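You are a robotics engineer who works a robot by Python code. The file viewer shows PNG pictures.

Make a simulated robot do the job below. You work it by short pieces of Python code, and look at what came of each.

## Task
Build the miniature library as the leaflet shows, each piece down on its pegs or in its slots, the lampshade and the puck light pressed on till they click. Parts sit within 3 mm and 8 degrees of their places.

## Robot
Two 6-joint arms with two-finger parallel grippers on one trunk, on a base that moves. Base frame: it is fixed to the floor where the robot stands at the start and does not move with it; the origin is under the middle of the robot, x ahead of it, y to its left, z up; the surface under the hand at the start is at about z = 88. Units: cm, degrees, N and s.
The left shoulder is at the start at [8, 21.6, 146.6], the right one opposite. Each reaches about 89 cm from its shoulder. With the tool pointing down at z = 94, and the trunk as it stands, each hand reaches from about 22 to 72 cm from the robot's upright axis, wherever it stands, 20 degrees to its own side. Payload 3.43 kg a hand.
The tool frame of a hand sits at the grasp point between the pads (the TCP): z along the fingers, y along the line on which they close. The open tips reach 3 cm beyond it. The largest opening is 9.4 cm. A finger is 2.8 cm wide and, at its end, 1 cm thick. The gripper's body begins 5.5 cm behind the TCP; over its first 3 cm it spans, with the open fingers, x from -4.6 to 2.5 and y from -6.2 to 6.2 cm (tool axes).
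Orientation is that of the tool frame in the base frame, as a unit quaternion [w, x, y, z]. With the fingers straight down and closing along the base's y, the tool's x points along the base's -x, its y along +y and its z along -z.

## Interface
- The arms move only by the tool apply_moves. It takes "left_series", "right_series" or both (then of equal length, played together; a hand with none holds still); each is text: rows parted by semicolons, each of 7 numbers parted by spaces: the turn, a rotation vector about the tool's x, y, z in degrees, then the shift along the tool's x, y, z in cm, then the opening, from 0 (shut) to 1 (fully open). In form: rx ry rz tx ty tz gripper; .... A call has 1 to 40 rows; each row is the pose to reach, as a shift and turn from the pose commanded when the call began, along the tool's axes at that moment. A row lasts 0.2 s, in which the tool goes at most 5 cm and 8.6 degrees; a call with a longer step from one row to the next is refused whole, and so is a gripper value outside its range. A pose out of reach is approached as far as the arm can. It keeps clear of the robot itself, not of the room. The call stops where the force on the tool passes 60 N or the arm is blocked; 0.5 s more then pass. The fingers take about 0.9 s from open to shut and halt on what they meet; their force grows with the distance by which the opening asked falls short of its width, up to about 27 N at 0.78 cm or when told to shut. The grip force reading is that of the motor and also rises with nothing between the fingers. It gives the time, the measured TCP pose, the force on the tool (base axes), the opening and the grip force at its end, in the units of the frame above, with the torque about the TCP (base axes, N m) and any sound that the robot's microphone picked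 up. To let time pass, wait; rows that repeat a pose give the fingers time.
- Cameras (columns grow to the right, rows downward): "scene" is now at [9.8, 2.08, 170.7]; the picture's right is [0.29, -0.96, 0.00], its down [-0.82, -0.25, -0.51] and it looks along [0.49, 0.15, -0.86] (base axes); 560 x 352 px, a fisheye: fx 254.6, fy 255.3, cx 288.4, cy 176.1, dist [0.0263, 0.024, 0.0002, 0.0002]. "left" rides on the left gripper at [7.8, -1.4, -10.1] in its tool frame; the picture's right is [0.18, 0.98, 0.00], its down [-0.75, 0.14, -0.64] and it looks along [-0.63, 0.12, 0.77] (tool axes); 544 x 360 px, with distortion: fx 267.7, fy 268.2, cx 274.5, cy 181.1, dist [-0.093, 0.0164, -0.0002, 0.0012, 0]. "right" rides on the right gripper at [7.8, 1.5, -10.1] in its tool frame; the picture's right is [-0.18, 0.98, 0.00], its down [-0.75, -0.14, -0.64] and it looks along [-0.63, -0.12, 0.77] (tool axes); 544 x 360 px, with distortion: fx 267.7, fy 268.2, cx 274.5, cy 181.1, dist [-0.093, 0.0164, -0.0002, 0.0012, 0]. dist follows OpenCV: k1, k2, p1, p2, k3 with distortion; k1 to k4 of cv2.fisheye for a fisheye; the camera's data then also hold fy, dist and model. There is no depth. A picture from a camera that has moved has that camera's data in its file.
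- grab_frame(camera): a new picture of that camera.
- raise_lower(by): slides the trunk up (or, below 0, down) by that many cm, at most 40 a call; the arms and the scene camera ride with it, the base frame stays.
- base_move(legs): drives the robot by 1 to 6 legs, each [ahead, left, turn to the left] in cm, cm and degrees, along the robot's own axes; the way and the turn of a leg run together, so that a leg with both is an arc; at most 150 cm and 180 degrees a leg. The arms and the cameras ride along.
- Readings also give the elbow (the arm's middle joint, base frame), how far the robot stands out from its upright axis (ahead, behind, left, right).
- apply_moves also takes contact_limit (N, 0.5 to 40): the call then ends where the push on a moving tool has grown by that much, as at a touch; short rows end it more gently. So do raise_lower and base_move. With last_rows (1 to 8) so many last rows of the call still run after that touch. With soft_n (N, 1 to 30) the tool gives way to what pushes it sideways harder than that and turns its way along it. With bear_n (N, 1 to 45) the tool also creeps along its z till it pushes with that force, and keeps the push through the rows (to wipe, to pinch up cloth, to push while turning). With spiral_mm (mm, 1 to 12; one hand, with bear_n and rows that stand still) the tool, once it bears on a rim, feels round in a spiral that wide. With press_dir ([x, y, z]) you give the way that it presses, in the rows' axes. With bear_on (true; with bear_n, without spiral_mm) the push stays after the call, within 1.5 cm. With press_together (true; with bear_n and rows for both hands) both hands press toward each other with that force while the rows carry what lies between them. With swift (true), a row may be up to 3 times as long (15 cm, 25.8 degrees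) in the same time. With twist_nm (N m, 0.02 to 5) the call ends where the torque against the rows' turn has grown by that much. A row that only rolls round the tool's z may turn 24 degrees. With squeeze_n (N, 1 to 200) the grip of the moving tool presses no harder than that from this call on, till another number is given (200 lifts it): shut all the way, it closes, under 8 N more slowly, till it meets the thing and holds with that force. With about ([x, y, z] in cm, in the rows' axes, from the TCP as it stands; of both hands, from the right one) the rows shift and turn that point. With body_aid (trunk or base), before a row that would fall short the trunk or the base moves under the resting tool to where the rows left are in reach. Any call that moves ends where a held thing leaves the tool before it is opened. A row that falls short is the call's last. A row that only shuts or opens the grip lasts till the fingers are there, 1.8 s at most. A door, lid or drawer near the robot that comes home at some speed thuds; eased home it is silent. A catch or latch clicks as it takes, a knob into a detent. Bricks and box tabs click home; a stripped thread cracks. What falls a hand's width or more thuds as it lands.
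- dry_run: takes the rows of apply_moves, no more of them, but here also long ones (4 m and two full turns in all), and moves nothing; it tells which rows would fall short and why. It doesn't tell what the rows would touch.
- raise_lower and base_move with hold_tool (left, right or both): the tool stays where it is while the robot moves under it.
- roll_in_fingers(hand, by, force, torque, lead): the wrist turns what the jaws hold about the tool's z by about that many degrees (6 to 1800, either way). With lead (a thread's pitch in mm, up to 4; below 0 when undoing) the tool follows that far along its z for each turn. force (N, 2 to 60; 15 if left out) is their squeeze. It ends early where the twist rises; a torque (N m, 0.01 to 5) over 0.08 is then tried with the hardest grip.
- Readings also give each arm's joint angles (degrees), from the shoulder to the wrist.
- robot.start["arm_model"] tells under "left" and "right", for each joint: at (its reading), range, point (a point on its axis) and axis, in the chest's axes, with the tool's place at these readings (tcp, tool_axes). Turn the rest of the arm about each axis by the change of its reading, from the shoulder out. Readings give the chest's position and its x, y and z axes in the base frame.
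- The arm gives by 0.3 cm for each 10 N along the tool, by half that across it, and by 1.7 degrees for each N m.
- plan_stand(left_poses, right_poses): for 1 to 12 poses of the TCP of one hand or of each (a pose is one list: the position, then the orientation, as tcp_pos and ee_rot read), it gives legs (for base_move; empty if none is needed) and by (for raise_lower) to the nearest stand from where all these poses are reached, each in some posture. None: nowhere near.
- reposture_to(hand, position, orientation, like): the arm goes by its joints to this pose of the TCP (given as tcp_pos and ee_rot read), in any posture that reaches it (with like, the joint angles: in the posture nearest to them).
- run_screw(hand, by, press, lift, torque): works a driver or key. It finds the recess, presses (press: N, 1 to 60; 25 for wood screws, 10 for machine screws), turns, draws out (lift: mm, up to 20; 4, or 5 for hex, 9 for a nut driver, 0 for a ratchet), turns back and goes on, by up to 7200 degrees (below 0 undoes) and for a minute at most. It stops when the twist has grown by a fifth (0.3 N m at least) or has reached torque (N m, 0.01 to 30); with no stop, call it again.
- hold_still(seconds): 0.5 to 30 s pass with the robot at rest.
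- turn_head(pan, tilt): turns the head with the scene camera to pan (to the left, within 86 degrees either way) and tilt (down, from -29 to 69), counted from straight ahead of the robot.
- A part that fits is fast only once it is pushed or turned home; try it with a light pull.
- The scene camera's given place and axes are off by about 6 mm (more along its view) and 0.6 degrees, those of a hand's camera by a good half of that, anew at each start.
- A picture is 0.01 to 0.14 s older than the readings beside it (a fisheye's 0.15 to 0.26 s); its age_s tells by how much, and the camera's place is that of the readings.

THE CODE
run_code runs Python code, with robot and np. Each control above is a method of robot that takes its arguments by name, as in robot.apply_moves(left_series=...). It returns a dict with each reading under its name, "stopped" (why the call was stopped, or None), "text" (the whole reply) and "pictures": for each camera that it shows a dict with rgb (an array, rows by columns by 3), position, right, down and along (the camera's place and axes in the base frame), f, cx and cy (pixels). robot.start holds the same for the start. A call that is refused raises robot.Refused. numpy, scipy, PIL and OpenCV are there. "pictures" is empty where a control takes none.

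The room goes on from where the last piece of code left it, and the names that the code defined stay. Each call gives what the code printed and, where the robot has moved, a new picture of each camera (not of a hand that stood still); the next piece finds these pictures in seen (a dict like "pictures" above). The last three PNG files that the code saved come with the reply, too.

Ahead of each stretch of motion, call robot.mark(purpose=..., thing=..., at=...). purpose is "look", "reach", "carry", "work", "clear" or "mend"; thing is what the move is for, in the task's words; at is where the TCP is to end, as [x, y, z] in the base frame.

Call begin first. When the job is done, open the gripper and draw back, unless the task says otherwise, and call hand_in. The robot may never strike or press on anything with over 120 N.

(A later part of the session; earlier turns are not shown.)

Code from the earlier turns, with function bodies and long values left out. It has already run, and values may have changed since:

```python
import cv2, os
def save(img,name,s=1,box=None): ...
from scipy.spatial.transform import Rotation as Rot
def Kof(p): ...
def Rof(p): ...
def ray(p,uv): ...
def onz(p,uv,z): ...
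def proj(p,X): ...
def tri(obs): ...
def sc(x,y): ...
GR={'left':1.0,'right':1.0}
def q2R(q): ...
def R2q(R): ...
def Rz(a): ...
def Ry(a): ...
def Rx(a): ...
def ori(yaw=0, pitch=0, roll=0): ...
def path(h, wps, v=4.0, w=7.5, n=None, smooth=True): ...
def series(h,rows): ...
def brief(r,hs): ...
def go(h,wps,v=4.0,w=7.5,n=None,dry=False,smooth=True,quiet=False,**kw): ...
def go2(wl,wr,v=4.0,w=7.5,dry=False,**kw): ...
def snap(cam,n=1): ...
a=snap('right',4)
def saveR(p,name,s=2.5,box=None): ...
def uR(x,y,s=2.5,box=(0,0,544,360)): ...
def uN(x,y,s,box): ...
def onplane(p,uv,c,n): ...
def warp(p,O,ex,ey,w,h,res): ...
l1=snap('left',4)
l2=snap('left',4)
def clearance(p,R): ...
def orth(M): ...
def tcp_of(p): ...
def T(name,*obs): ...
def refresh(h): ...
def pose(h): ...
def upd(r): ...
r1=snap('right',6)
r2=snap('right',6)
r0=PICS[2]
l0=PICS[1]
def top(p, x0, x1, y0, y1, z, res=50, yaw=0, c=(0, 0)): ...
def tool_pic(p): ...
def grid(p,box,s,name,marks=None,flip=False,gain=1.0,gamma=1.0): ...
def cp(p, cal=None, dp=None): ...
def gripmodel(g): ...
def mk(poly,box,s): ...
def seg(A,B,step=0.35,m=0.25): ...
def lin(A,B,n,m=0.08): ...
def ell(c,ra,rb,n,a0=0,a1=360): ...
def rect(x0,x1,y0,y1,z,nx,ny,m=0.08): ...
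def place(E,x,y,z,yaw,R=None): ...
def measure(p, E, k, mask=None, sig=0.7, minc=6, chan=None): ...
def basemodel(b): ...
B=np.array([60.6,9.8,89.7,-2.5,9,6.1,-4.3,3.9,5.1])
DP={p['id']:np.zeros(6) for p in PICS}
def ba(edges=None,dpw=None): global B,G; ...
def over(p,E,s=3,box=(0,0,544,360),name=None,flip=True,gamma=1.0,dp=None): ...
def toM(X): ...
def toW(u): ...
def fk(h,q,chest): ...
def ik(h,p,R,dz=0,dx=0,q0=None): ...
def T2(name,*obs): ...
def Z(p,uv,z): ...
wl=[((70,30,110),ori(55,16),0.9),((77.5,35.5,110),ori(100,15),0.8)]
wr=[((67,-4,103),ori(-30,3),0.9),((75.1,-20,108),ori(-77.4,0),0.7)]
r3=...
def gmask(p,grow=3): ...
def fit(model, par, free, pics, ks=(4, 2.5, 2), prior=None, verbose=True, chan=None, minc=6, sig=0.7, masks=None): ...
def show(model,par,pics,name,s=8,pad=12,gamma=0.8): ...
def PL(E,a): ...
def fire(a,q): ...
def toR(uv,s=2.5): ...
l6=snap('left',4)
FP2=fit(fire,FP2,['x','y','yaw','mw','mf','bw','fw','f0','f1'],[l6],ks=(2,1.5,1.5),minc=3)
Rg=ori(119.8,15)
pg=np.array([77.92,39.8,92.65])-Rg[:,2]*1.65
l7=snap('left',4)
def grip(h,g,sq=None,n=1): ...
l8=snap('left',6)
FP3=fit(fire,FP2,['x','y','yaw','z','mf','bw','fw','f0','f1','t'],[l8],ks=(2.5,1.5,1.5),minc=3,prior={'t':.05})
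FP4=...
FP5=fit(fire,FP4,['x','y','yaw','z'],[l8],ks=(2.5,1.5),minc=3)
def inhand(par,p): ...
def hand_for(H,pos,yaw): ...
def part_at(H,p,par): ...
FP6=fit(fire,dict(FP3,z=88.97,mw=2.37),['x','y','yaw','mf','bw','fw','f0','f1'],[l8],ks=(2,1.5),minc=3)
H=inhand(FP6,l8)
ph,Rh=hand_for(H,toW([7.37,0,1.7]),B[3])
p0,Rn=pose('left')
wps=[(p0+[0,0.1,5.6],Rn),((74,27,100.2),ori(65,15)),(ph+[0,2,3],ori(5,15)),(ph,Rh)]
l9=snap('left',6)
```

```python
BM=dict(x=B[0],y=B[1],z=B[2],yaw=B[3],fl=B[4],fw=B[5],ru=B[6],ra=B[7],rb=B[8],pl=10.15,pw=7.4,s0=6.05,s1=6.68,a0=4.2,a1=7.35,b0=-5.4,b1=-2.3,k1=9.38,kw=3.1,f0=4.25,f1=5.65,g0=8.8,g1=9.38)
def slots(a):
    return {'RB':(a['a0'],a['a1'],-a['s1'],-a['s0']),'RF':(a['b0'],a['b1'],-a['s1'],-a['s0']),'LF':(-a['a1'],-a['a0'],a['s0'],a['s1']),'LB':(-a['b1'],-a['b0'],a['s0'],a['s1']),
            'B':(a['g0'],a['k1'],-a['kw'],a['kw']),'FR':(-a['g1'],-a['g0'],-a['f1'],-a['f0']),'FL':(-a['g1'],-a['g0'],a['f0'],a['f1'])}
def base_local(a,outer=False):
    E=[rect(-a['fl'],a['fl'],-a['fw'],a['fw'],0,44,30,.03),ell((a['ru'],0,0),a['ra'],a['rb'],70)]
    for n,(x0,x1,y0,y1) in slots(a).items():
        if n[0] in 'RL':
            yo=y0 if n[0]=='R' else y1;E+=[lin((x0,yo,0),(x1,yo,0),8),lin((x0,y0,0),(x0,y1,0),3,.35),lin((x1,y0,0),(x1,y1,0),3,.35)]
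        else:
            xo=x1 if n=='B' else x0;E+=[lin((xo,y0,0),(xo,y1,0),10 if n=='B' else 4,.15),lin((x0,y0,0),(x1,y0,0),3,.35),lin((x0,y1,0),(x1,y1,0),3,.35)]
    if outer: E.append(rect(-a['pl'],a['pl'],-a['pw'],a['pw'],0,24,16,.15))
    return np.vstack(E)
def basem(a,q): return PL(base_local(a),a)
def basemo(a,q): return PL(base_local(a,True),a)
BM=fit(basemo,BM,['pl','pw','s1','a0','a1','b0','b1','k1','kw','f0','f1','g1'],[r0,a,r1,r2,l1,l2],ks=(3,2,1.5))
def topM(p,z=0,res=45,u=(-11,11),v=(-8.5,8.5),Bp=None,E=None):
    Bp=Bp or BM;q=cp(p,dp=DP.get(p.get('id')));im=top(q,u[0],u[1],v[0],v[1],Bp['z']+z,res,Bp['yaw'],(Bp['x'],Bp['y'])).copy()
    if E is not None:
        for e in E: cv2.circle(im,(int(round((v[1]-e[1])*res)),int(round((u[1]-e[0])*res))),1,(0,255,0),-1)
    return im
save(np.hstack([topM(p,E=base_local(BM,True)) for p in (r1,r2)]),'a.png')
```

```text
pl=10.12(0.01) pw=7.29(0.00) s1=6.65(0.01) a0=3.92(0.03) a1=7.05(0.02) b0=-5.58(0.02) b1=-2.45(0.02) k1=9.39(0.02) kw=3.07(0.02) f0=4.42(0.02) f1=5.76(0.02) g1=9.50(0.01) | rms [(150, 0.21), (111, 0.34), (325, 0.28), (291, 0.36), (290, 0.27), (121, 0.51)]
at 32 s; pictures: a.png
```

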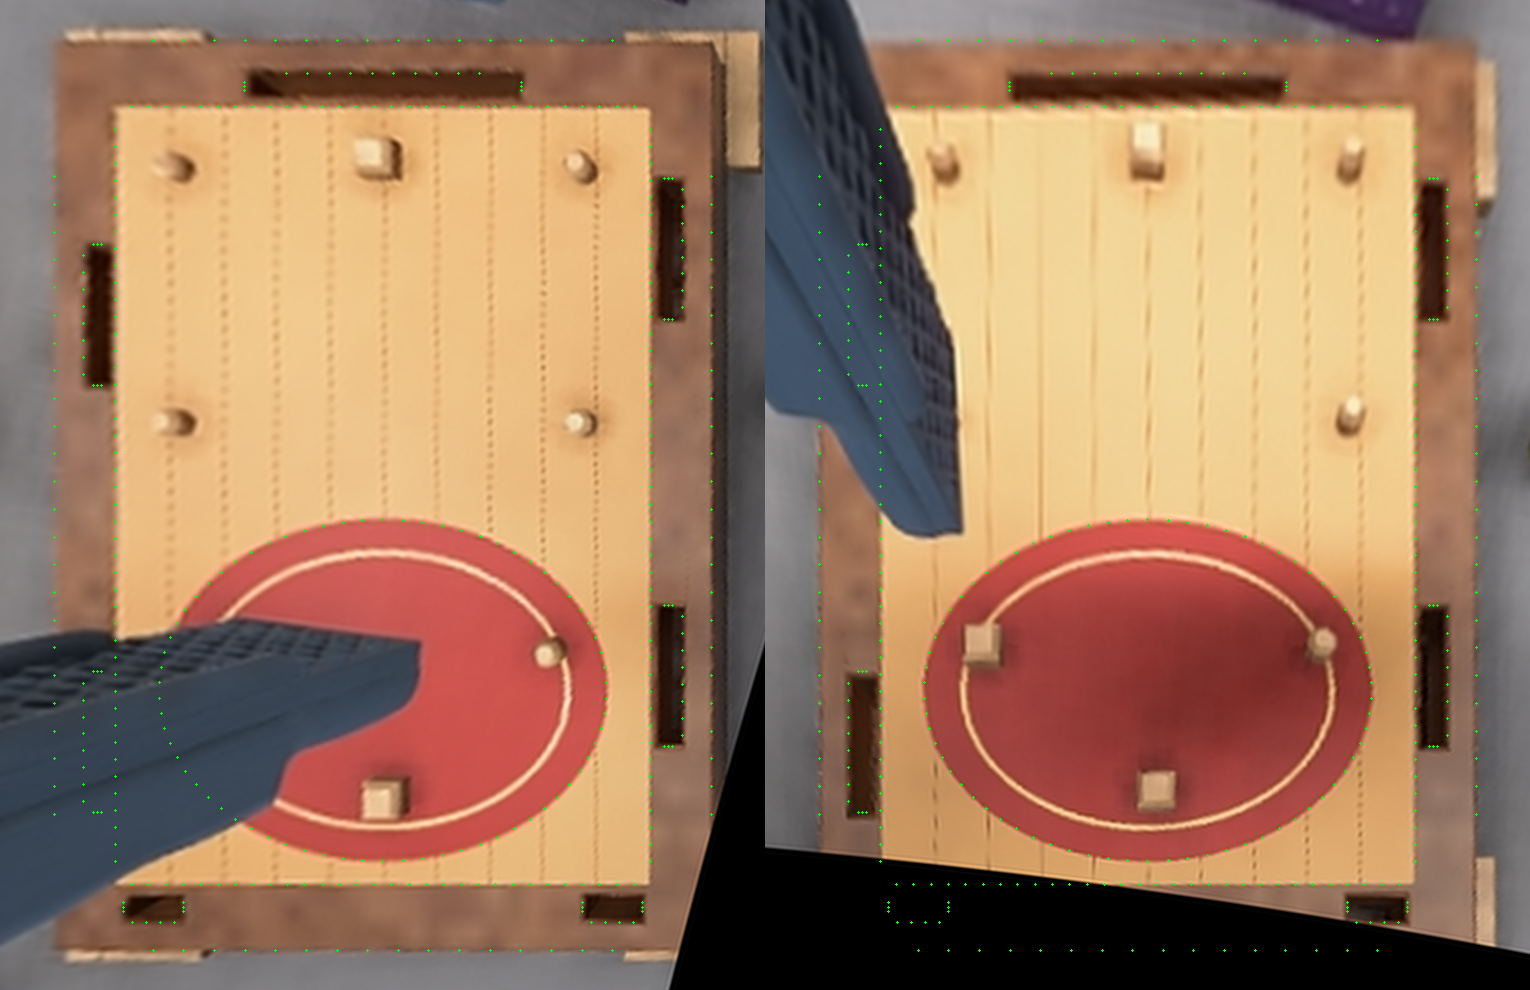

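```python
def boxmask(p,boxes,grow=2):
    # boxes: (centre-bottom xyz, yaw, (x0,x1,y0,y1,z0,z1)) in the world
    q=cp(p,dp=DP.get(p.get('id')));m=np.zeros(p['rgb'].shape[:2],np.uint8)
    for c,yaw,d in boxes:
        Pn=np.array([(x,y,z) for x in d[:2] for y in d[2:4] for z in d[4:]])@Rz(yaw).T+c
        Q=np.array([Pn[i]*(1-t)+Pn[j]*t for i in range(8) for j in range(i) for t in np.linspace(0,1,9)])
        cc=(Q-q['position'])@Rof(q);Q=Q[(cc[:,2]>0.5)&(np.hypot(cc[:,0],cc[:,1])<1.7*cc[:,2])]
        if len(Q)>2: cv2.fillConvexPoly(m,cv2.convexHull(np.int32(np.round(proj(q,Q)))),1)
    return cv2.dilate(m,np.ones((2*grow+1,2*grow+1),np.uint8))>0
PLACED={}
def pbox(par,d): return (np.array([par['x'],par['y'],par['z']]),par['yaw'],d)
def locate(p,extra=(),name=None,free=('x','y','z','yaw'),model=None,prior=None):
    m=gmask(p)|boxmask(p,list(PLACED.values())+list(extra))
    model=model or basemo
    Bp=fit(model,BM,list(free),[p],ks=(3,2,1.5),masks=[m],prior=prior or {'x':.3,'y':.3,'z':.15,'yaw':.5})
    if name:
        q=cp(p);E=model(Bp,q);i,u,n=measure(q,E,1.5,m);grid(p,(0,0,544,260),3,name,proj(q,E[i,:3]),True,gamma=.85)
    return Bp
def inB(Bp,par):
    u=(np.array([par['x'],par['y'],par['z']])-[Bp['x'],Bp['y'],Bp['z']])@Rz(Bp['yaw']);return np.r_[u,(par['yaw']-Bp['yaw']+180)%360-180]
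def fromB(Bp,u): return np.array(u,float)@Rz(Bp['yaw']).T+[Bp['x'],Bp['y'],Bp['z']]
Fh=part_at(H,l9,FP6);print({k:round(Fh[k],2) for k in('x','y','z','yaw','rx','ry')})
Fh2=fit(fire,Fh,['x','y','yaw'],[l9],ks=(2,1.5),minc=3)
Bp=locate(l9,[pbox(Fh,(-1.3,1.3,-2.4,2.4,0,4.2))],'a.png');print(inB(Bp,Fh2),inB(BM,Fh2))
show(fire,Fh2,[l9],'b.png',8,pad=30)
```

```text
{'x': np.float64(67.74), 'y': np.float64(9.77), 'z': np.float64(92.41), 'yaw': np.float64(-2.35), 'rx': np.float64(-0.02), 'ry': np.float64(0.05)}
x=67.73(0.01) y=9.77(0.01) yaw=-2.39(0.45) | rms [(60, 0.25)]
x=60.42(0.01) y=9.91(0.01) z=90.50(0.01) yaw=-2.74(0.08) | rms [(97, 0.36)]
[7.31 0.21 1.91 0.35] [7.27 0.05 1.85 0.31]
at 32 s; pictures: a.png, b.png
```

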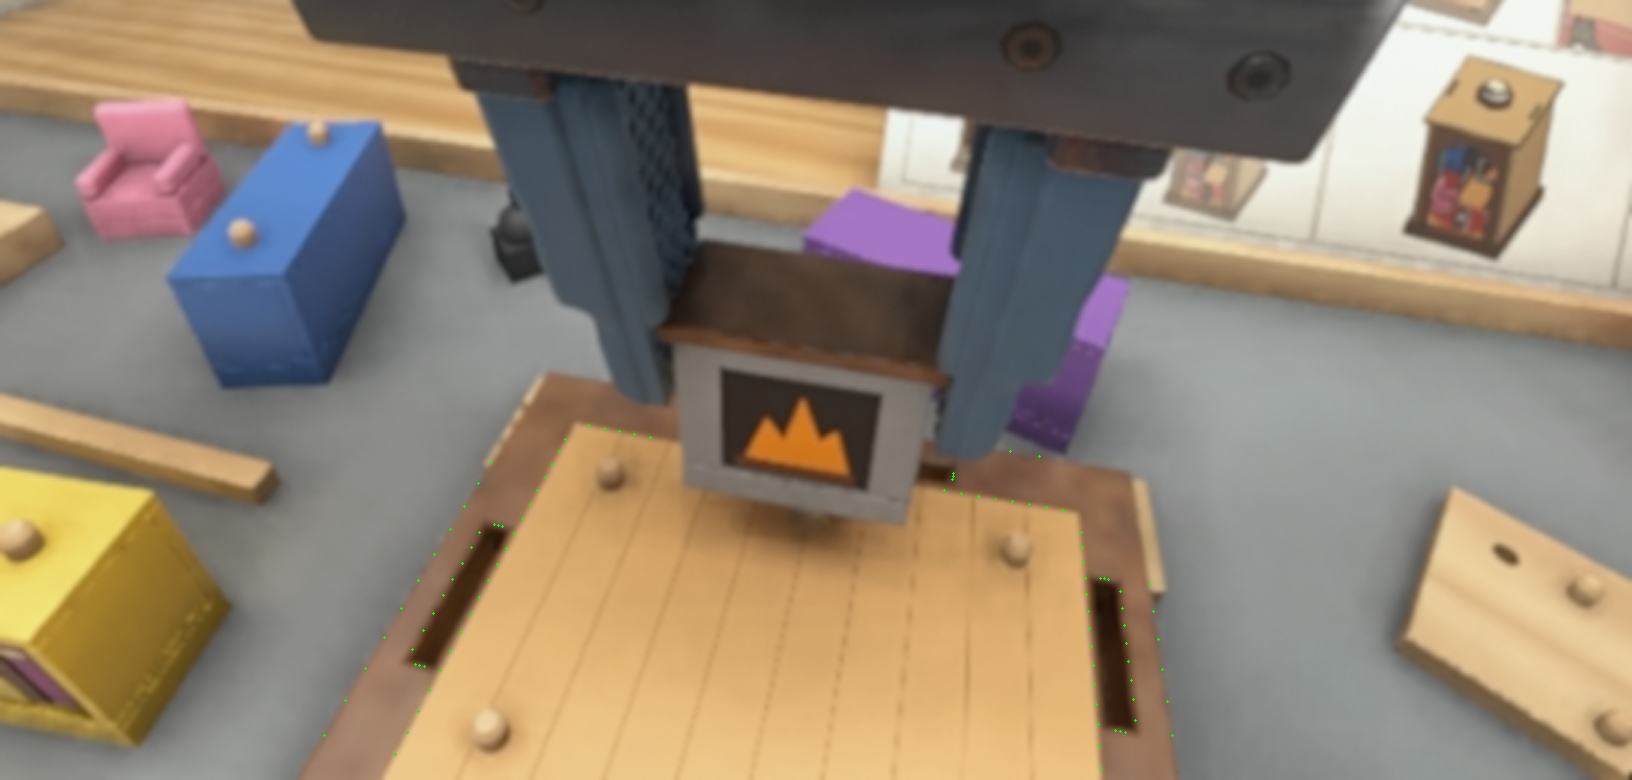

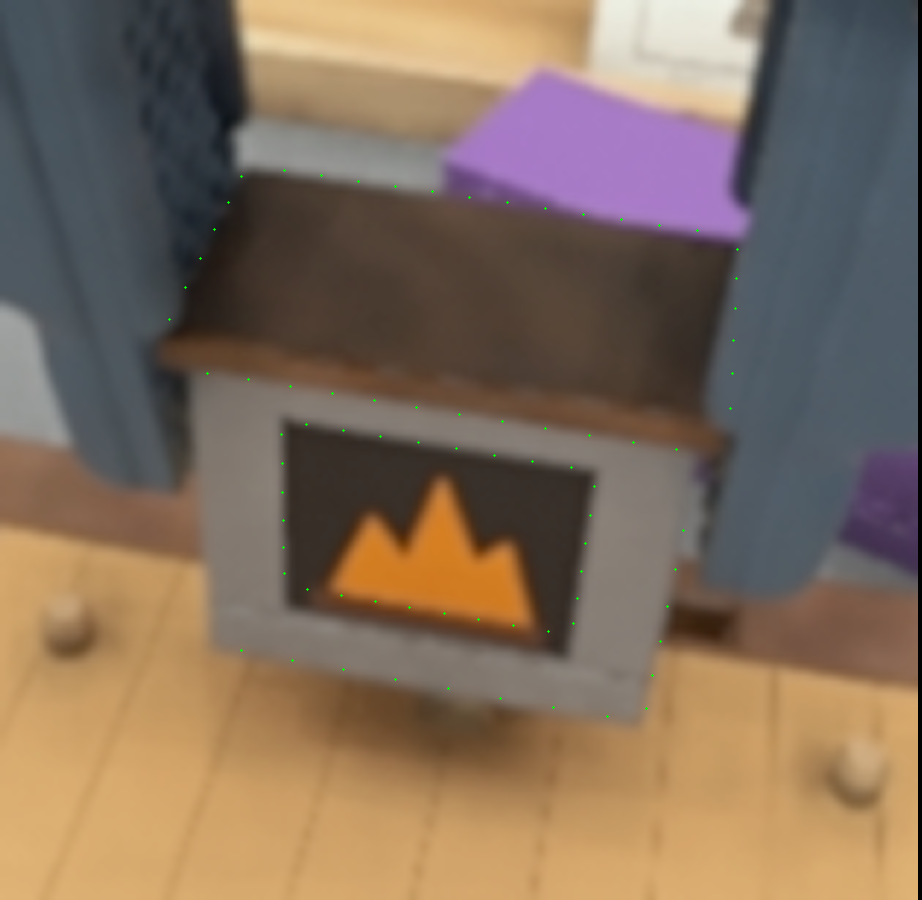

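```python
def nudge(h,du,dyaw=0,about=None,**kw):
    # shift in plate axes, and turn about the vertical through a point
    p,R=pose(h);d=Rz(BM['yaw'])@np.array(du,float)
    if about is not None: d=d+(Rz(dyaw)-np.eye(3))@(p-np.array(about))
    kw.setdefault('v',1.2)
    return go(h,[(p+d,Rz(dyaw)@R)],**kw)
u=inB(Bp,Fh2)
nudge('left',[7.38-u[0],-u[1],0.75-u[2]])
l10=snap('left',4);Fh=fit(fire,part_at(H,l10,FP6),['x','y','yaw'],[l10],ks=(2,1.5),minc=3)
Bp=locate(l10,[pbox(Fh,(-1.3,1.3,-2.4,2.4,0,4.2))]);print(inB(Bp,Fh),inB(BM,Fh))
```

```text
left p [67.42  9.65 96.4 ] yaw/roll/pitch [-2.57 -0.12 15.14] F [-0.1, -0.1, 0.3] T [-0.01, -0.02, 0.01] w 4.74 gf 12.1
  t 32.8 stopped: None ["left joints allow a turn about the tool's z of: [180.0, -160.0]"]
x=67.91(0.01) y=9.62(0.01) yaw=-2.40(0.44) | rms [(60, 0.3)]
x=60.40(0.01) y=9.99(0.01) z=90.53(0.01) yaw=-2.70(0.08) | rms [(90, 0.36)]
[ 7.51 -0.02  0.8   0.3 ] [ 7.46 -0.09  0.77  0.3 ]
at 33 s; pictures: scene, left
```

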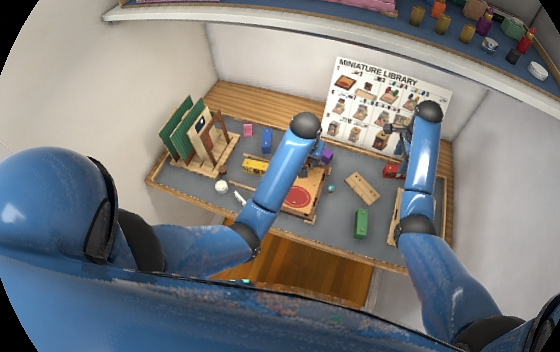

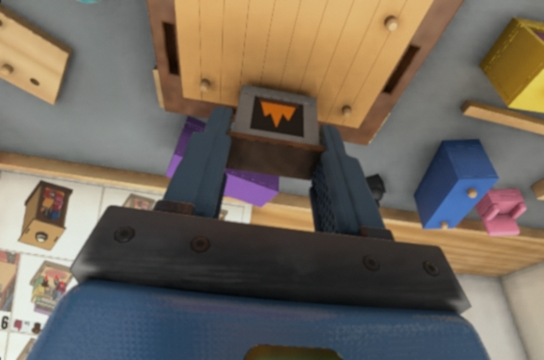

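```python
def down(h,du,depth,lim=4,step=0.25,dyaw=0,about=None,**kw):
    p,R=pose(h);d=Rz(BM['yaw'])@np.array([du[0],du[1],0.])
    if about is not None: d=d+(Rz(dyaw)-np.eye(3))@(p-np.array(about))
    Rn=Rz(dyaw)@R
    return go(h,[(p+d+[0,0,-0.15],Rn),(p+d+[0,0,-depth],Rn)],v=step,smooth=False,contact_limit=lim,**kw)
down('left',[-0.1,0.02],1.05)
l11=snap('left',4);Fh=fit(fire,part_at(H,l11,FP6),['x','y','yaw'],[l11],ks=(2,1.5),minc=3)
Bp=locate(l11,[pbox(Fh,(-1.3,1.3,-2.4,2.4,0,4.2))]);print(inB(Bp,Fh),inB(BM,Fh));show(fire,Fh,[l11],'b.png',8,pad=30)
```

```text
left p [67.35  9.56 95.91] yaw/roll/pitch [-2.56 -0.15 15.09] F [0.5, -0.8, 0.9] T [0.05, 0.0, 0.01] w 4.74 gf 12.6
  t 34.3 stopped: stopped in row 5 (left hand): the force on the tool changed by as much as was asked; the commanded pose now lies on the row's line, as far along as the tool got ["left joints allow a turn about the tool's z of: [180.0, -160.0]", "stopped in row 5 (left hand): the force on the tool changed by as much as was asked; the commanded pose now lies on the row's line, as far along as the tool got"]
x=67.84(0.01) y=9.53(0.01) yaw=-2.38(0.46) | rms [(55, 0.21)]
x=60.45(0.01) y=9.91(0.01) z=90.58(0.01) yaw=-2.74(0.09) | rms [(91, 0.36)]
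[ 7.4  -0.03  0.26  0.36] [ 7.39 -0.18  0.28  0.33]
at 34 s; pictures: scene, left, b.png
```

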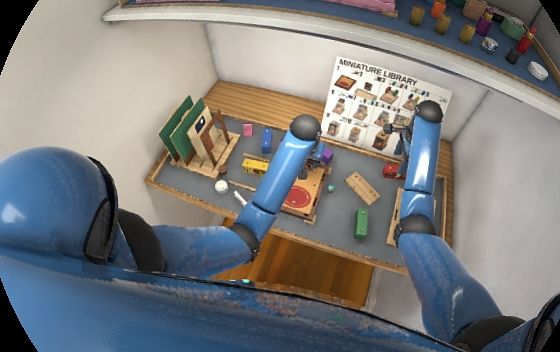

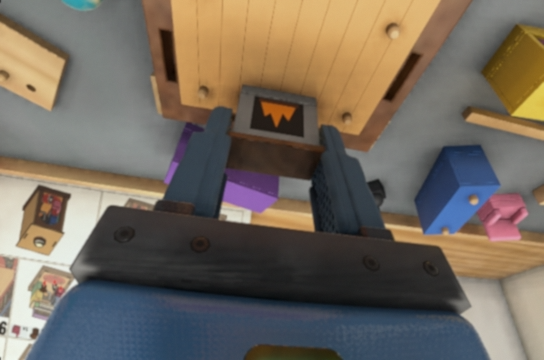

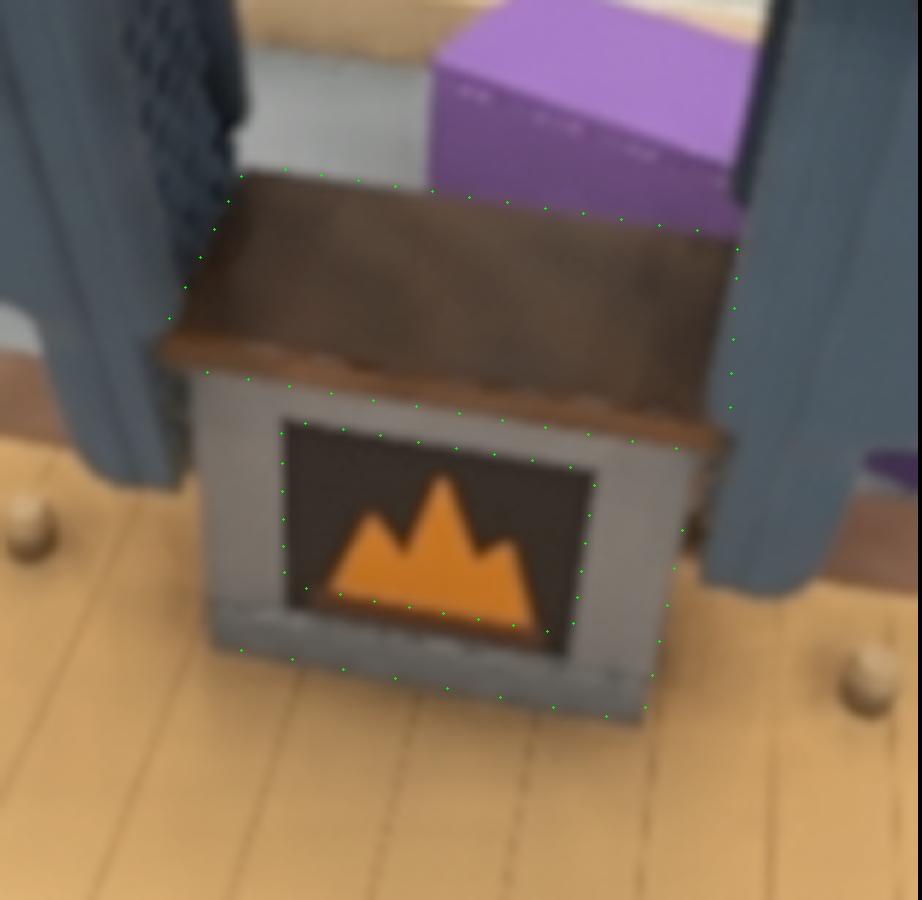

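```python
def bear(h,n=8,sp=None,rows=3,**kw):
    p,R=pose(h);d=(R.T@np.array([0,0,-1.])).round(4).tolist()
    s='; '.join(['0 0 0 0 0 0 %.3f'%GR[h]]*rows)
    if sp: kw['spiral_mm']=sp
    r=upd(robot.apply_moves(**{h+'_series':s},bear_n=n,press_dir=d,**kw));brief(r,[h]);print('  moved',(pose(h)[0]-p)@Rz(BM['yaw']));return r
robot.mark(purpose='work',thing='fireplace',at=list(pose('left')[0]-[0,0,.3]))
bear('left',8,3)
l12=snap('left',4);Fh=fit(fire,part_at(H,l12,FP6),['x','y','yaw'],[l12],ks=(2,1.5),minc=3)
Bp=locate(l12,[pbox(Fh,(-1.3,1.3,-2.4,2.4,0,4.2))]);print(inB(Bp,Fh),inB(BM,Fh));show(fire,Fh,[l12],'b.png',8,pad=30)
```

```text
left p [67.19  9.86 95.77] yaw/roll/pitch [-2.94 -1.49 15.53] F [0.0, -6.5, 0.1] T [-0.19, 0.02, -0.02] w 4.74 gf 12.9
  t 43.9 stopped: stopped in row 3 (left hand): it sank and bears again, or is held from two sides; the commanded pose is now the measured one ["left joints allow a turn about the tool's z of: [180.0, -160.0]", 'the left tool went since the first touch: [-0.13, 0.25, -0.14]', 'stopped in row 3 (left hand): it sank and bears again, or is held from two sides; the commanded pose is now the measured one']
  moved [-0.17  0.29 -0.14]
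x=67.77(0.02) y=9.70(0.01) yaw=-2.94(0.67) | rms [(23, 0.22)]
x=60.41(0.01) y=10.03(0.01) z=90.58(0.01) yaw=-2.74(0.08) | rms [(91, 0.41)]
[ 7.36  0.02  0.13 -0.2 ] [ 7.32 -0.01  0.15 -0.24]
at 44 s; pictures: scene, b.png
```

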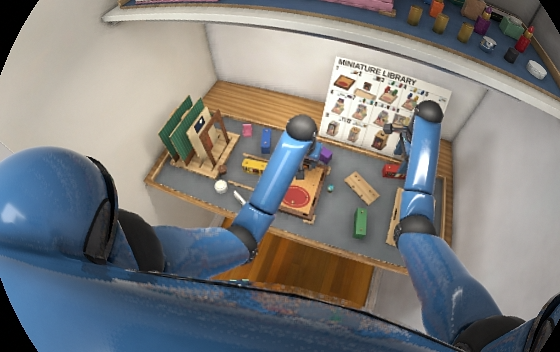

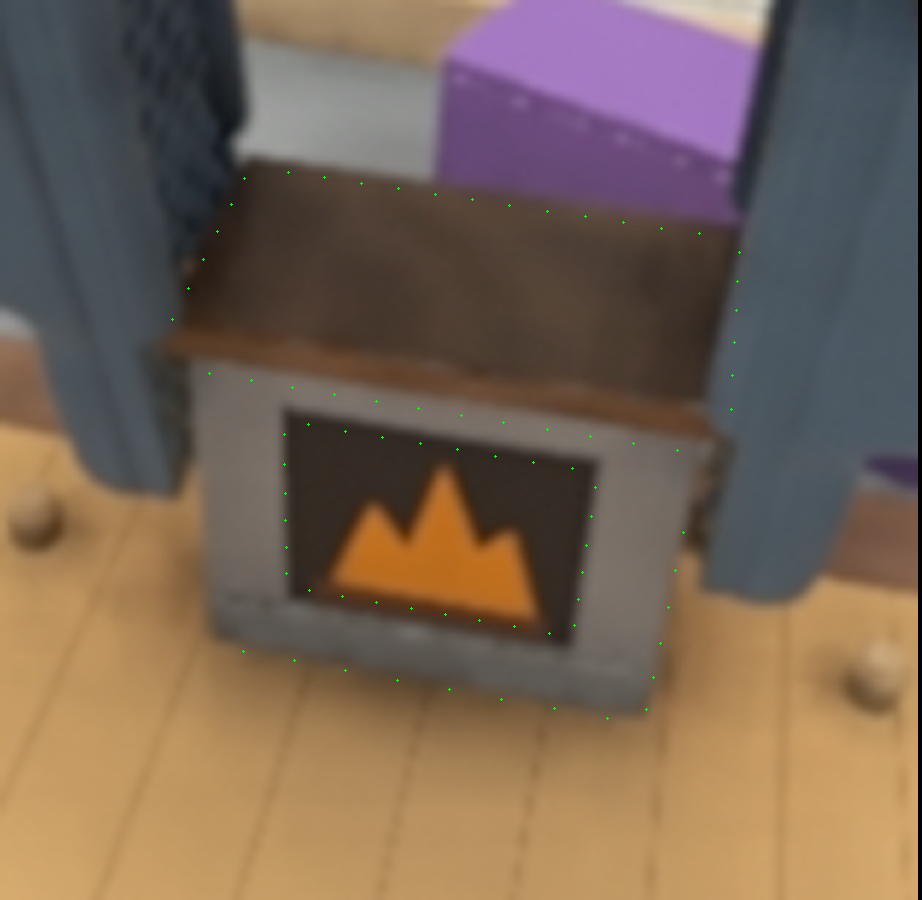

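```python
def boxedges(q,a,d,n=(12,5,6),only=None,skip=()):
    x0,x1,y0,y1,z0,z1=d;R=Rz(a['yaw'])@Ry(a.get('ry',0))@Rx(a.get('rx',0))
    key=(id(q['rgb']),tuple(np.round(d,0)),a.get('tag'))
    c=R.T@(q['position']-[a['x'],a['y'],a['z']])
    f=VIS.setdefault(key,{'x0':c[0]<x0-.3,'x1':c[0]>x1+.3,'y0':c[1]<y0-.3,'y1':c[1]>y1+.3,'z0':False,'z1':c[2]>z1})
    V={'x0':x0,'x1':x1,'y0':y0,'y1':y1,'z0':z0,'z1':z1};E=[]
    for ax,(A,Bx),nn in (('x',('y','z'),n[0]),('y',('x','z'),n[1]),('z',('x','y'),n[2])):
        for i in '01':
            for j in '01':
                k1,k2=A+i,Bx+j
                if (f[k1] or f[k2]) and k1+k2 not in skip and (only is None or k1+k2 in only):
                    pa={A:V[k1],Bx:V[k2],ax:V[ax+'0']};pb={**pa,ax:V[ax+'1']}
                    E.append(lin([pa[k] for k in'xyz'],[pb[k] for k in'xyz'],nn))
    return np.vstack(E)
VIS={}
def shelf(a,q): return PL(boxedges(q,a,(-a['l'],a['l'],-a['w'],a['w'],0,a['h']),skip=a.get('skip',())),a)
RED=dict(x=75.3,y=-21.05,z=89.0,yaw=-77.4,l=4.2,w=1.35,h=3.7,tag='red')
RED=fit(shelf,RED,['x','y','yaw','l','w','h'],[r3,a],ks=(4,2.5,1.5));show(shelf,RED,[r3,a],'a.png',6)
YEL=dict(RED,x=62.6,y=25.9,yaw=91,tag='yel');YEL=fit(shelf,YEL,['x','y','yaw','l','w','h'],[r2,l1,l2],ks=(4,2.5,1.5));show(shelf,YEL,[r2,l1,l2],'b.png',6)
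print(Z(l2,uR(829,570),93.1),Z(l2,uR(819,495),93.1),Z(l9,uR(242,532,3),93.1),Z(l9,uR(318,430,3),93.1))
BLU=dict(RED,x=74.3,y=26.2,yaw=15,tag='blu');BLU=fit(shelf,BLU,['x','y','yaw','l','w','h'],[l9,l1,l2],ks=(4,2.5,1.5));show(shelf,BLU,[l9,l1,l2],'c.png',6)
print(Z(r2,uR(1553,673,3),93.1),Z(r2,uR(1541,629,3),92.7),Z(r2,uR(1463,659,3),92.7),Z(r2,uR(1391,733,3),89),Z(r2,uR(1628,1010,3),89),Z(r0,uN(481,326,2.5,(0,0)),89),Z(r0,uN(571,489,2.5,(0,0)),89))
```

```text
x=74.95(0.01) y=-21.06(0.02) yaw=-79.42(0.12) l=4.19(0.01) w=1.50(0.01) h=3.80(0.03) | rms [(69, 0.21), (49, 0.78)]
x=62.39(0.02) y=25.86(0.01) yaw=93.39(0.23) l=4.18(0.01) w=1.54(0.01) h=3.77(0.02) | rms [(46, 0.69), (42, 0.77), (58, 0.43)]
[71.64 25.46 93.1 ] [77.19 26.92 93.1 ] [71.63 25.25 93.1 ] [77.13 26.8  93.1 ]
x=74.51(0.02) y=26.19(0.01) yaw=15.06(0.14) l=4.19(0.02) w=1.54(0.01) h=3.58(0.01) | rms [(51, 0.13), (60, 0.28), (59, 0.29)]
[ 55.59 -11.23  93.1 ] [ 57.07 -12.58  92.7 ] [56.73 -9.47 92.7 ] [56.64 -9.35 89.  ] [ 48.48 -10.44  89.  ] [ 48.4  -10.38  89.  ] [56.73 -9.52 89.  ]
at 44 s; pictures: a.png, b.png, c.png
```

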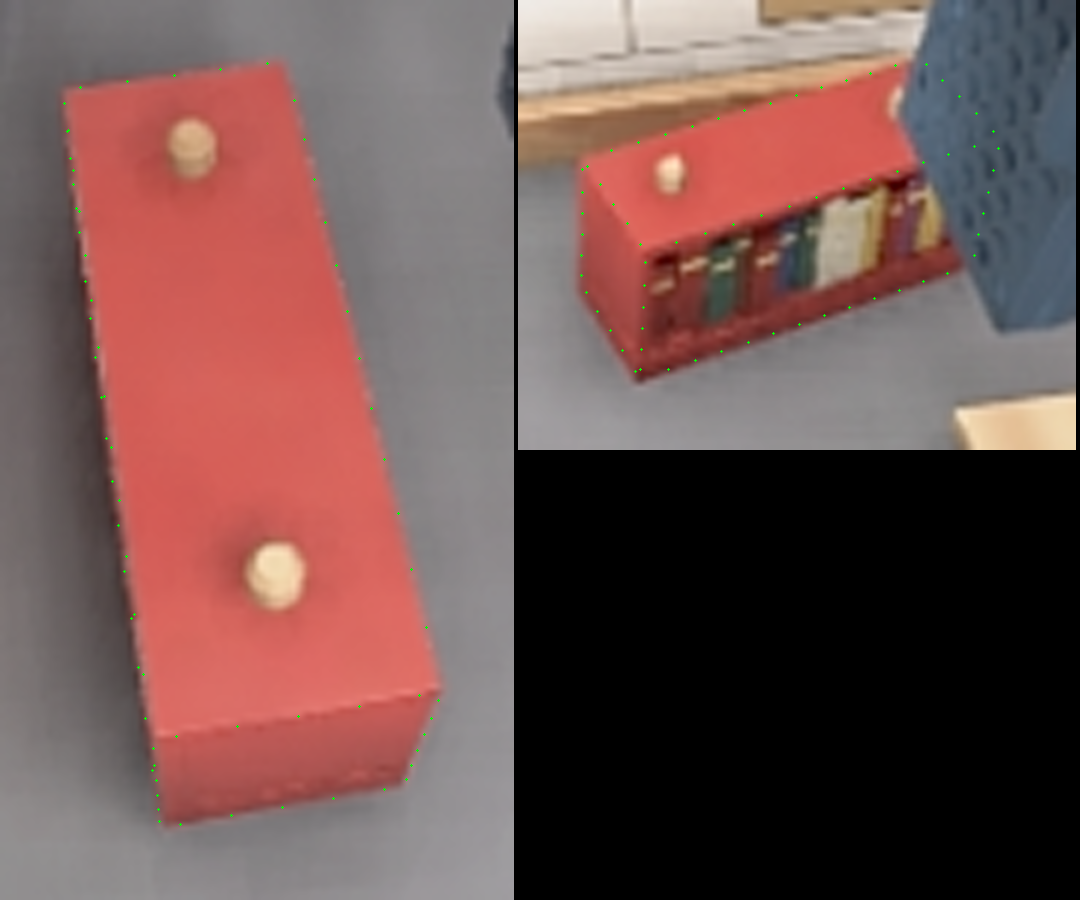

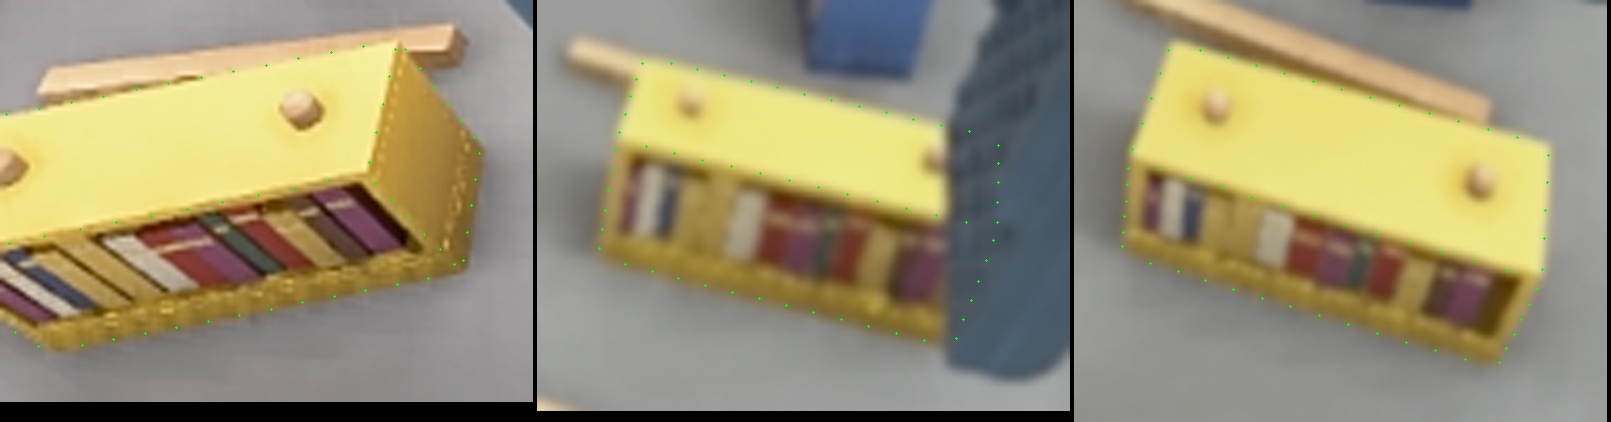

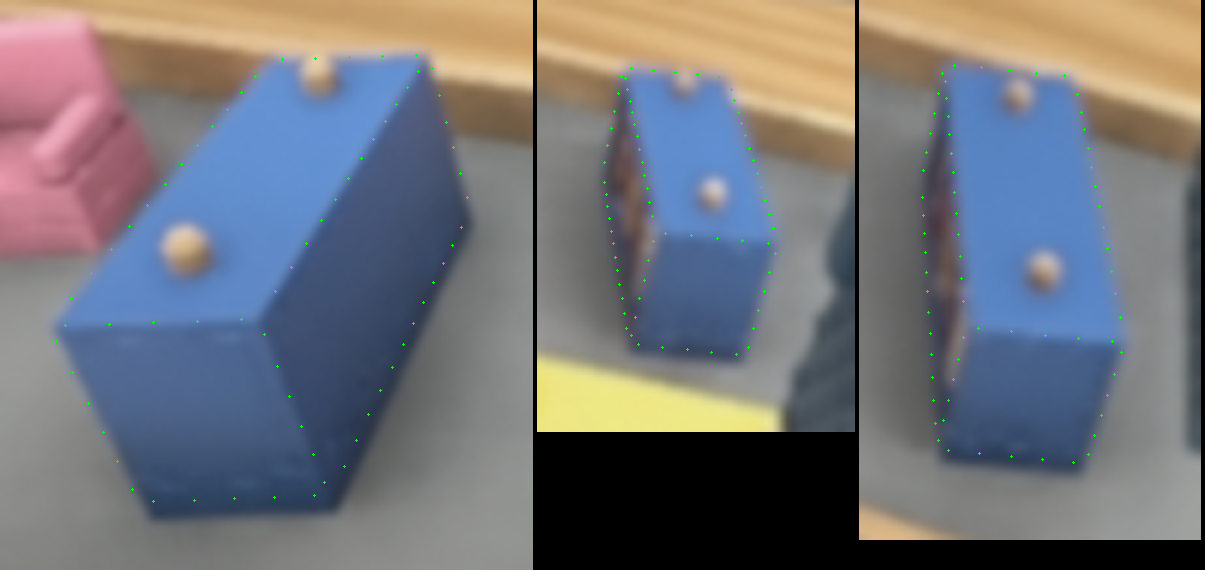

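```python
robot.mark(purpose='clear',thing='fireplace',at=[67,10,100])
grip('left',0.66)
l13=snap('left',4)
go('left',[(pose('left')[0]+[-.3,0,4.3],None,0.66)],v=3)
l14=snap('left',6)
for p in (l13,l14):
    F0=dict(FP6,**dict(zip('xyz',toW([7.4,0,0]))),yaw=B[3])
    Bp=locate(p,[pbox(F0,(-1.3,1.3,-2.4,2.4,0,4.2))]);F0.update(zip('xyz',fromB(Bp,[7.4,0,0.1])))
    Fh=fit(fire,F0,['x','y','z','yaw'],[p],ks=(3,2,1.5),minc=3);print(inB(Bp,Fh))
    F0.update(zip('xyz',fromB(Bp,[7.4,0,0])));Fh=fit(fire,F0,['x','y','yaw'],[p],ks=(3,2,1.5),minc=3);print(inB(Bp,Fh))
show(fire,Fh,[l14],'b.png',8,pad=40)
def plate_side(a,q): return PL(np.vstack([lin((-8,-a['pw'],-a['t']),(8,-a['pw'],-a['t']),20)]),a)
_=fit(plate_side,dict(BM,t=1.6),['t'],[r1],ks=(3,2));show(plate_side,_,[r1],'a.png',5)
```

```text
left p [67.15  9.77 95.69] yaw/roll/pitch [-2.92 -1.44 15.49] F [0.1, 0.0, -0.4] T [-0.02, -0.02, 0.01] w 6.24 gf 0.1
  t 45.1 stopped: None ["left joints allow a turn about the tool's z of: [180.0, -160.0]"]
left p [66.95  9.79 99.73] yaw/roll/pitch [-2.83 -0.99 15.48] F [0.1, 1.1, 0.4] T [-0.02, -0.01, 0.01] w 6.24 gf 0.1
  t 45.9 stopped: None ["left joints allow a turn about the tool's z of: [180.0, -160.0]"]
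x=60.34(0.01) y=10.01(0.01) z=90.48(0.01) yaw=-2.81(0.09) | rms [(92, 0.41)]
x=67.72(0.02) y=9.66(0.01) z=90.71(0.02) yaw=-2.72(0.33) | rms [(71, 0.27)]
[7.39 0.01 0.23 0.08]
x=67.96(0.01) y=9.63(0.01) yaw=-3.06(0.36) | rms [(68, 0.39)]
[ 7.63 -0.01  0.   -0.26]
x=60.40(0.01) y=10.04(0.01) z=90.45(0.01) yaw=-2.53(0.08) | rms [(95, 0.28)]
x=67.75(0.03) y=9.72(0.01) z=90.72(0.04) yaw=-2.69(0.32) | rms [(76, 0.23)]
[ 7.36  0.01  0.27 -0.16]
x=67.95(0.01) y=9.71(0.01) yaw=-2.78(0.36) | rms [(73, 0.41)]
[ 7.56  0.    0.   -0.25]
t=1.98(0.04) | rms [(18, 0.08)]
at 46 s; pictures: scene, left, b.png, a.png
```

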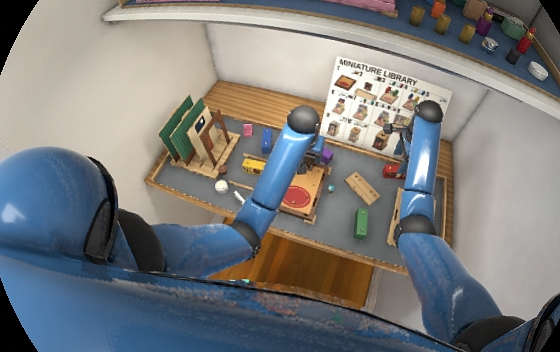

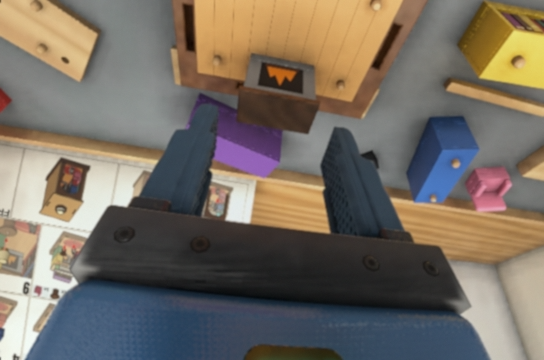

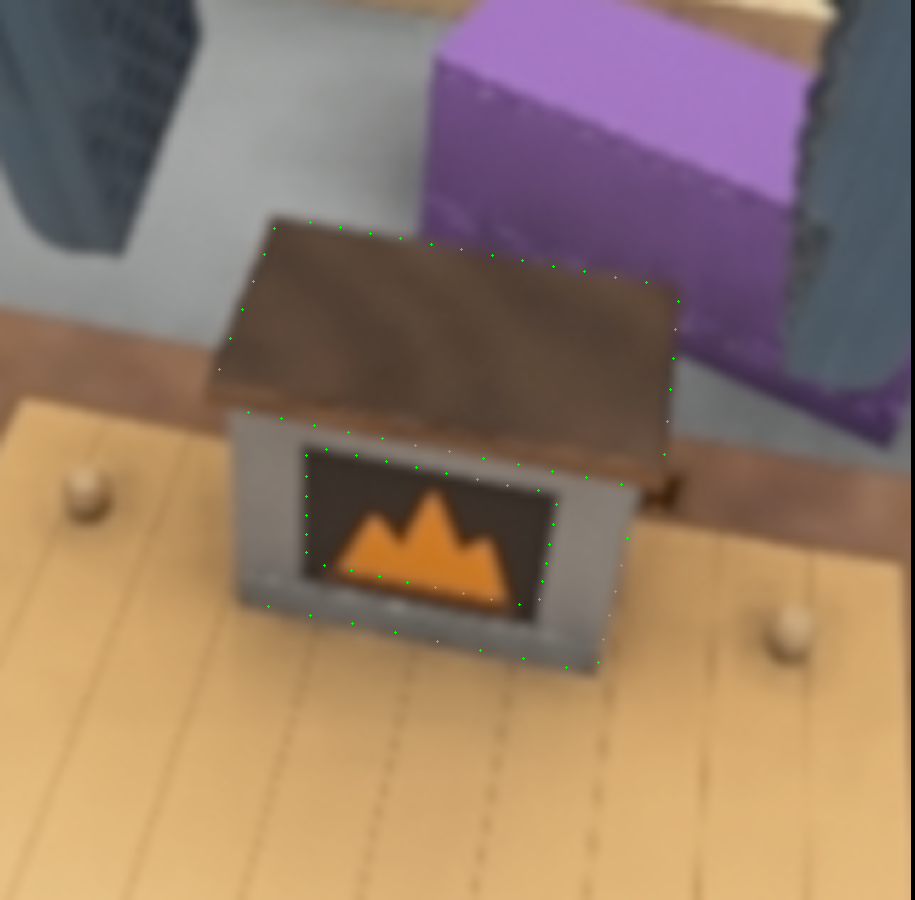

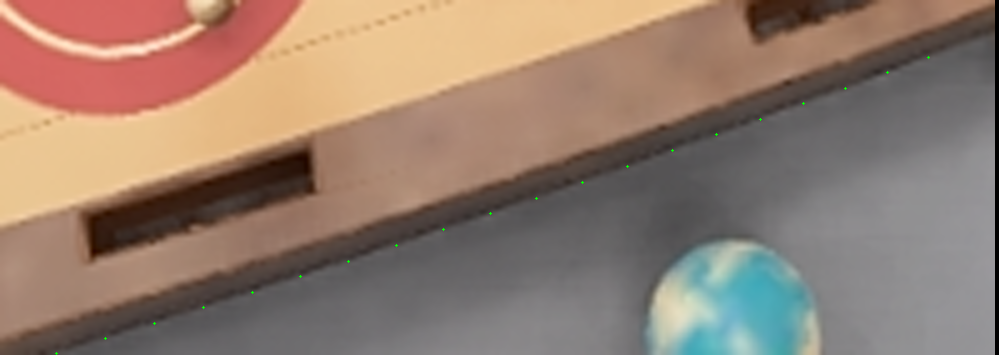

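```python
def plate_front(a,q): return PL(np.vstack([lin((-a['pl'],-4.5,-a['t']),(-a['pl'],4.5,-a['t']),20)]),a)
def plate_left(a,q): return PL(np.vstack([lin((-7,a['pw'],-a['t']),(6,a['pw'],-a['t']),20)]),a)
_=fit(plate_front,dict(BM,t=1.7),['t'],[r0],ks=(3,2));_=fit(plate_front,dict(BM,t=1.7),['t'],[l0],ks=(3,2))
_=fit(plate_left,dict(BM,t=1.7),['t'],[l0],ks=(3,2));_=fit(plate_left,dict(BM,t=1.7),['t'],[l1],ks=(3,2))
E=np.vstack([PL(rect(-BM['pl'],BM['pl'],-BM['pw'],BM['pw'],z,30,24,0),BM) for z in (0,-1.75)])
over(r0,E,8,(360,80,544,180),'a.png',gamma=.7,dp=DP[r0['id']]);over(l0,E,8,(0,80,130,200),'b.png',gamma=.7,dp=DP[l0['id']])
```

```text
t=1.83(0.03) | rms [(9, 0.1)]
t=1.70(3.00) | rms [0]
t=1.79(0.05) | rms [(3, 0.07)]
t=1.82(0.05) | rms [(17, 0.09)]
at 46 s; pictures: a.png, b.png
```

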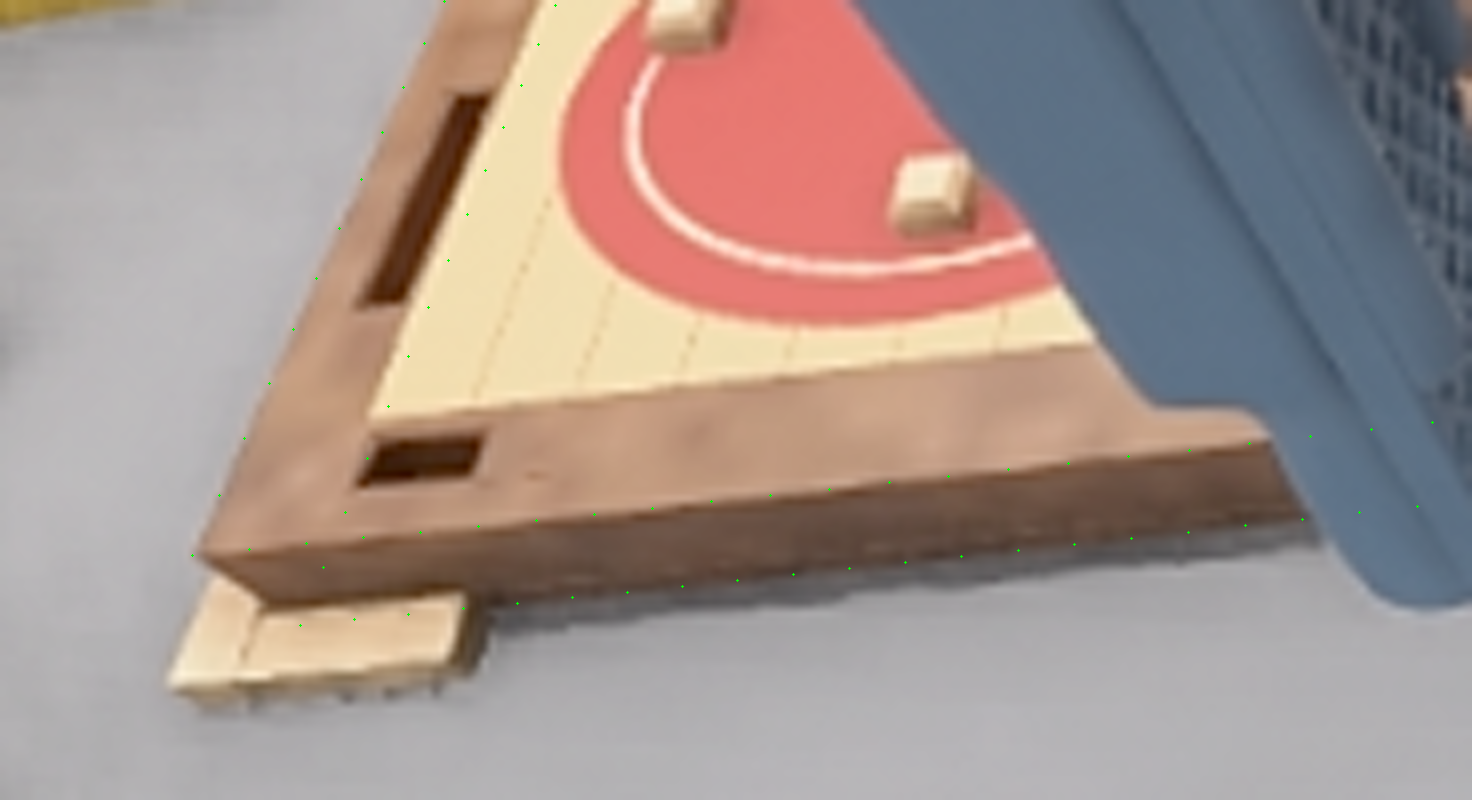

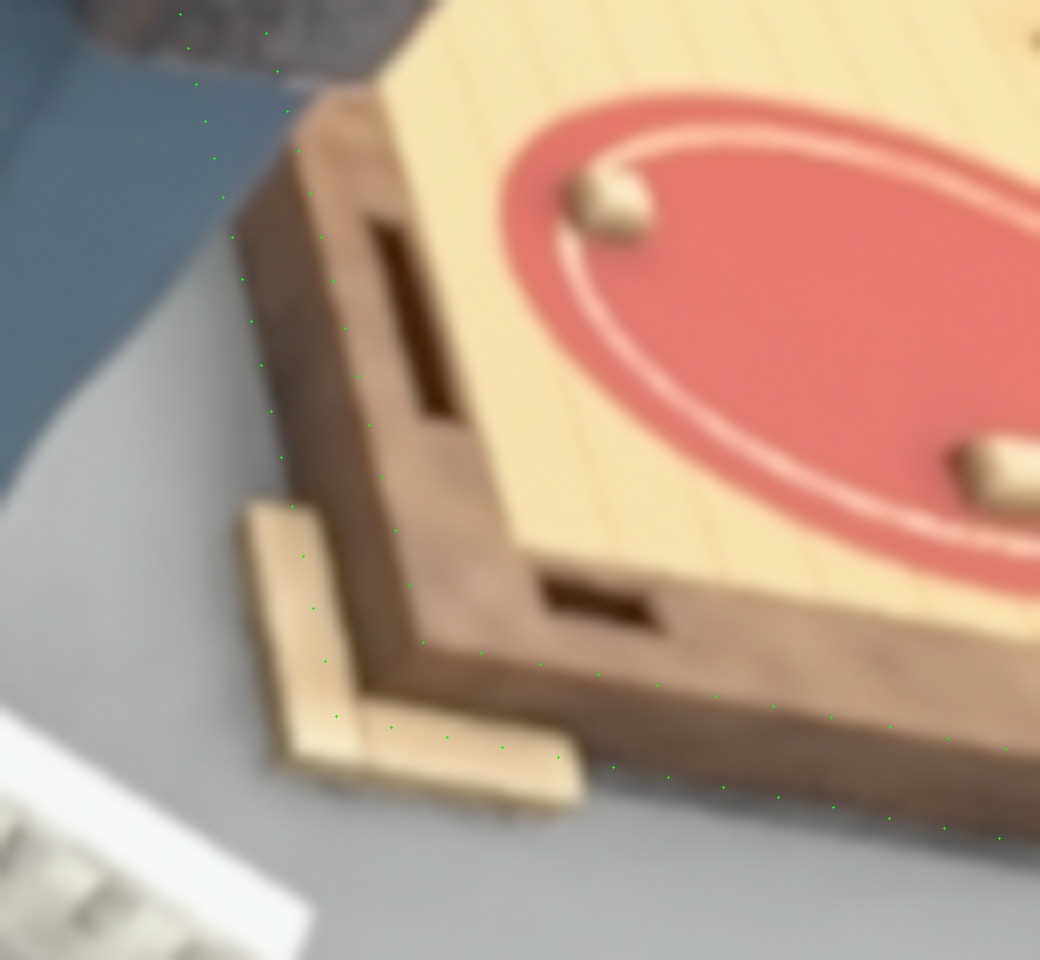

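```python
ZM=88.72
PLACED['fire']=(toW([7.4,0,0]),B[3],(-1.3,1.3,-2.4,2.4,0,4.4))
r4=snap('right',4)
RED=fit(shelf,dict(RED,z=ZM,h=4.0,l=4.2,w=1.5),['x','y','yaw','l','w','h'],[r4],ks=(4,2.5,1.5),prior={'l':.03,'w':.03,'h':.03});show(shelf,RED,[r4],'a.png',6)
def gp(par,loc,yaw=0,pitch=0):
    return np.array([par['x'],par['y'],par['z']])+Rz(par['yaw'])@np.array(loc,float),ori(par['yaw']+yaw,pitch)
pg,Rg=gp(RED,(-0.9,0,3.45));print(pg)
wl=[((69,16,100.5),ori(-45,8),0.66),((73,24,100),ori(-130,0),.62),((74,30.5,99.5),ori(-165,0),0.6)]
wr=[(pg+[0,0,4.5],Rg,0.58),(pg,Rg,0.55)]
go2(wl,wr,dry=True)
```

```text
Traceback (most recent call last):
  File "code42", line 5, in <module>
    RED=fit(shelf,dict(RED,z=ZM,h=4.0,l=4.2,w=1.5),['x','y','yaw','l','w','h'],[r4],ks=(4,2.5,1.5),prior={'l':.03,'w':.03,'h':.03});show(shelf,RED,[r4],'a.png',6)
  File "code25", line 24, in fit
    s=least_squares(res,[par[f] for f in free],loss='cauchy',f_scale=0.6);par.update(dict(zip(free,map(float,s.x))))
  File "code25", line 21, in res
    r=[((proj(q,model(pp,q)[i,:3]).reshape(-1,2)-u)*n).sum(1) if len(i) else np.zeros(0) for q,(i,u,n) in zip(qs,obs)]
                ~~~~~~~~~~~^^^^^^
IndexError: index 51 is out of bounds for axis 0 with size 51
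at 46 s; pictures: none, as the robot has not moved
```

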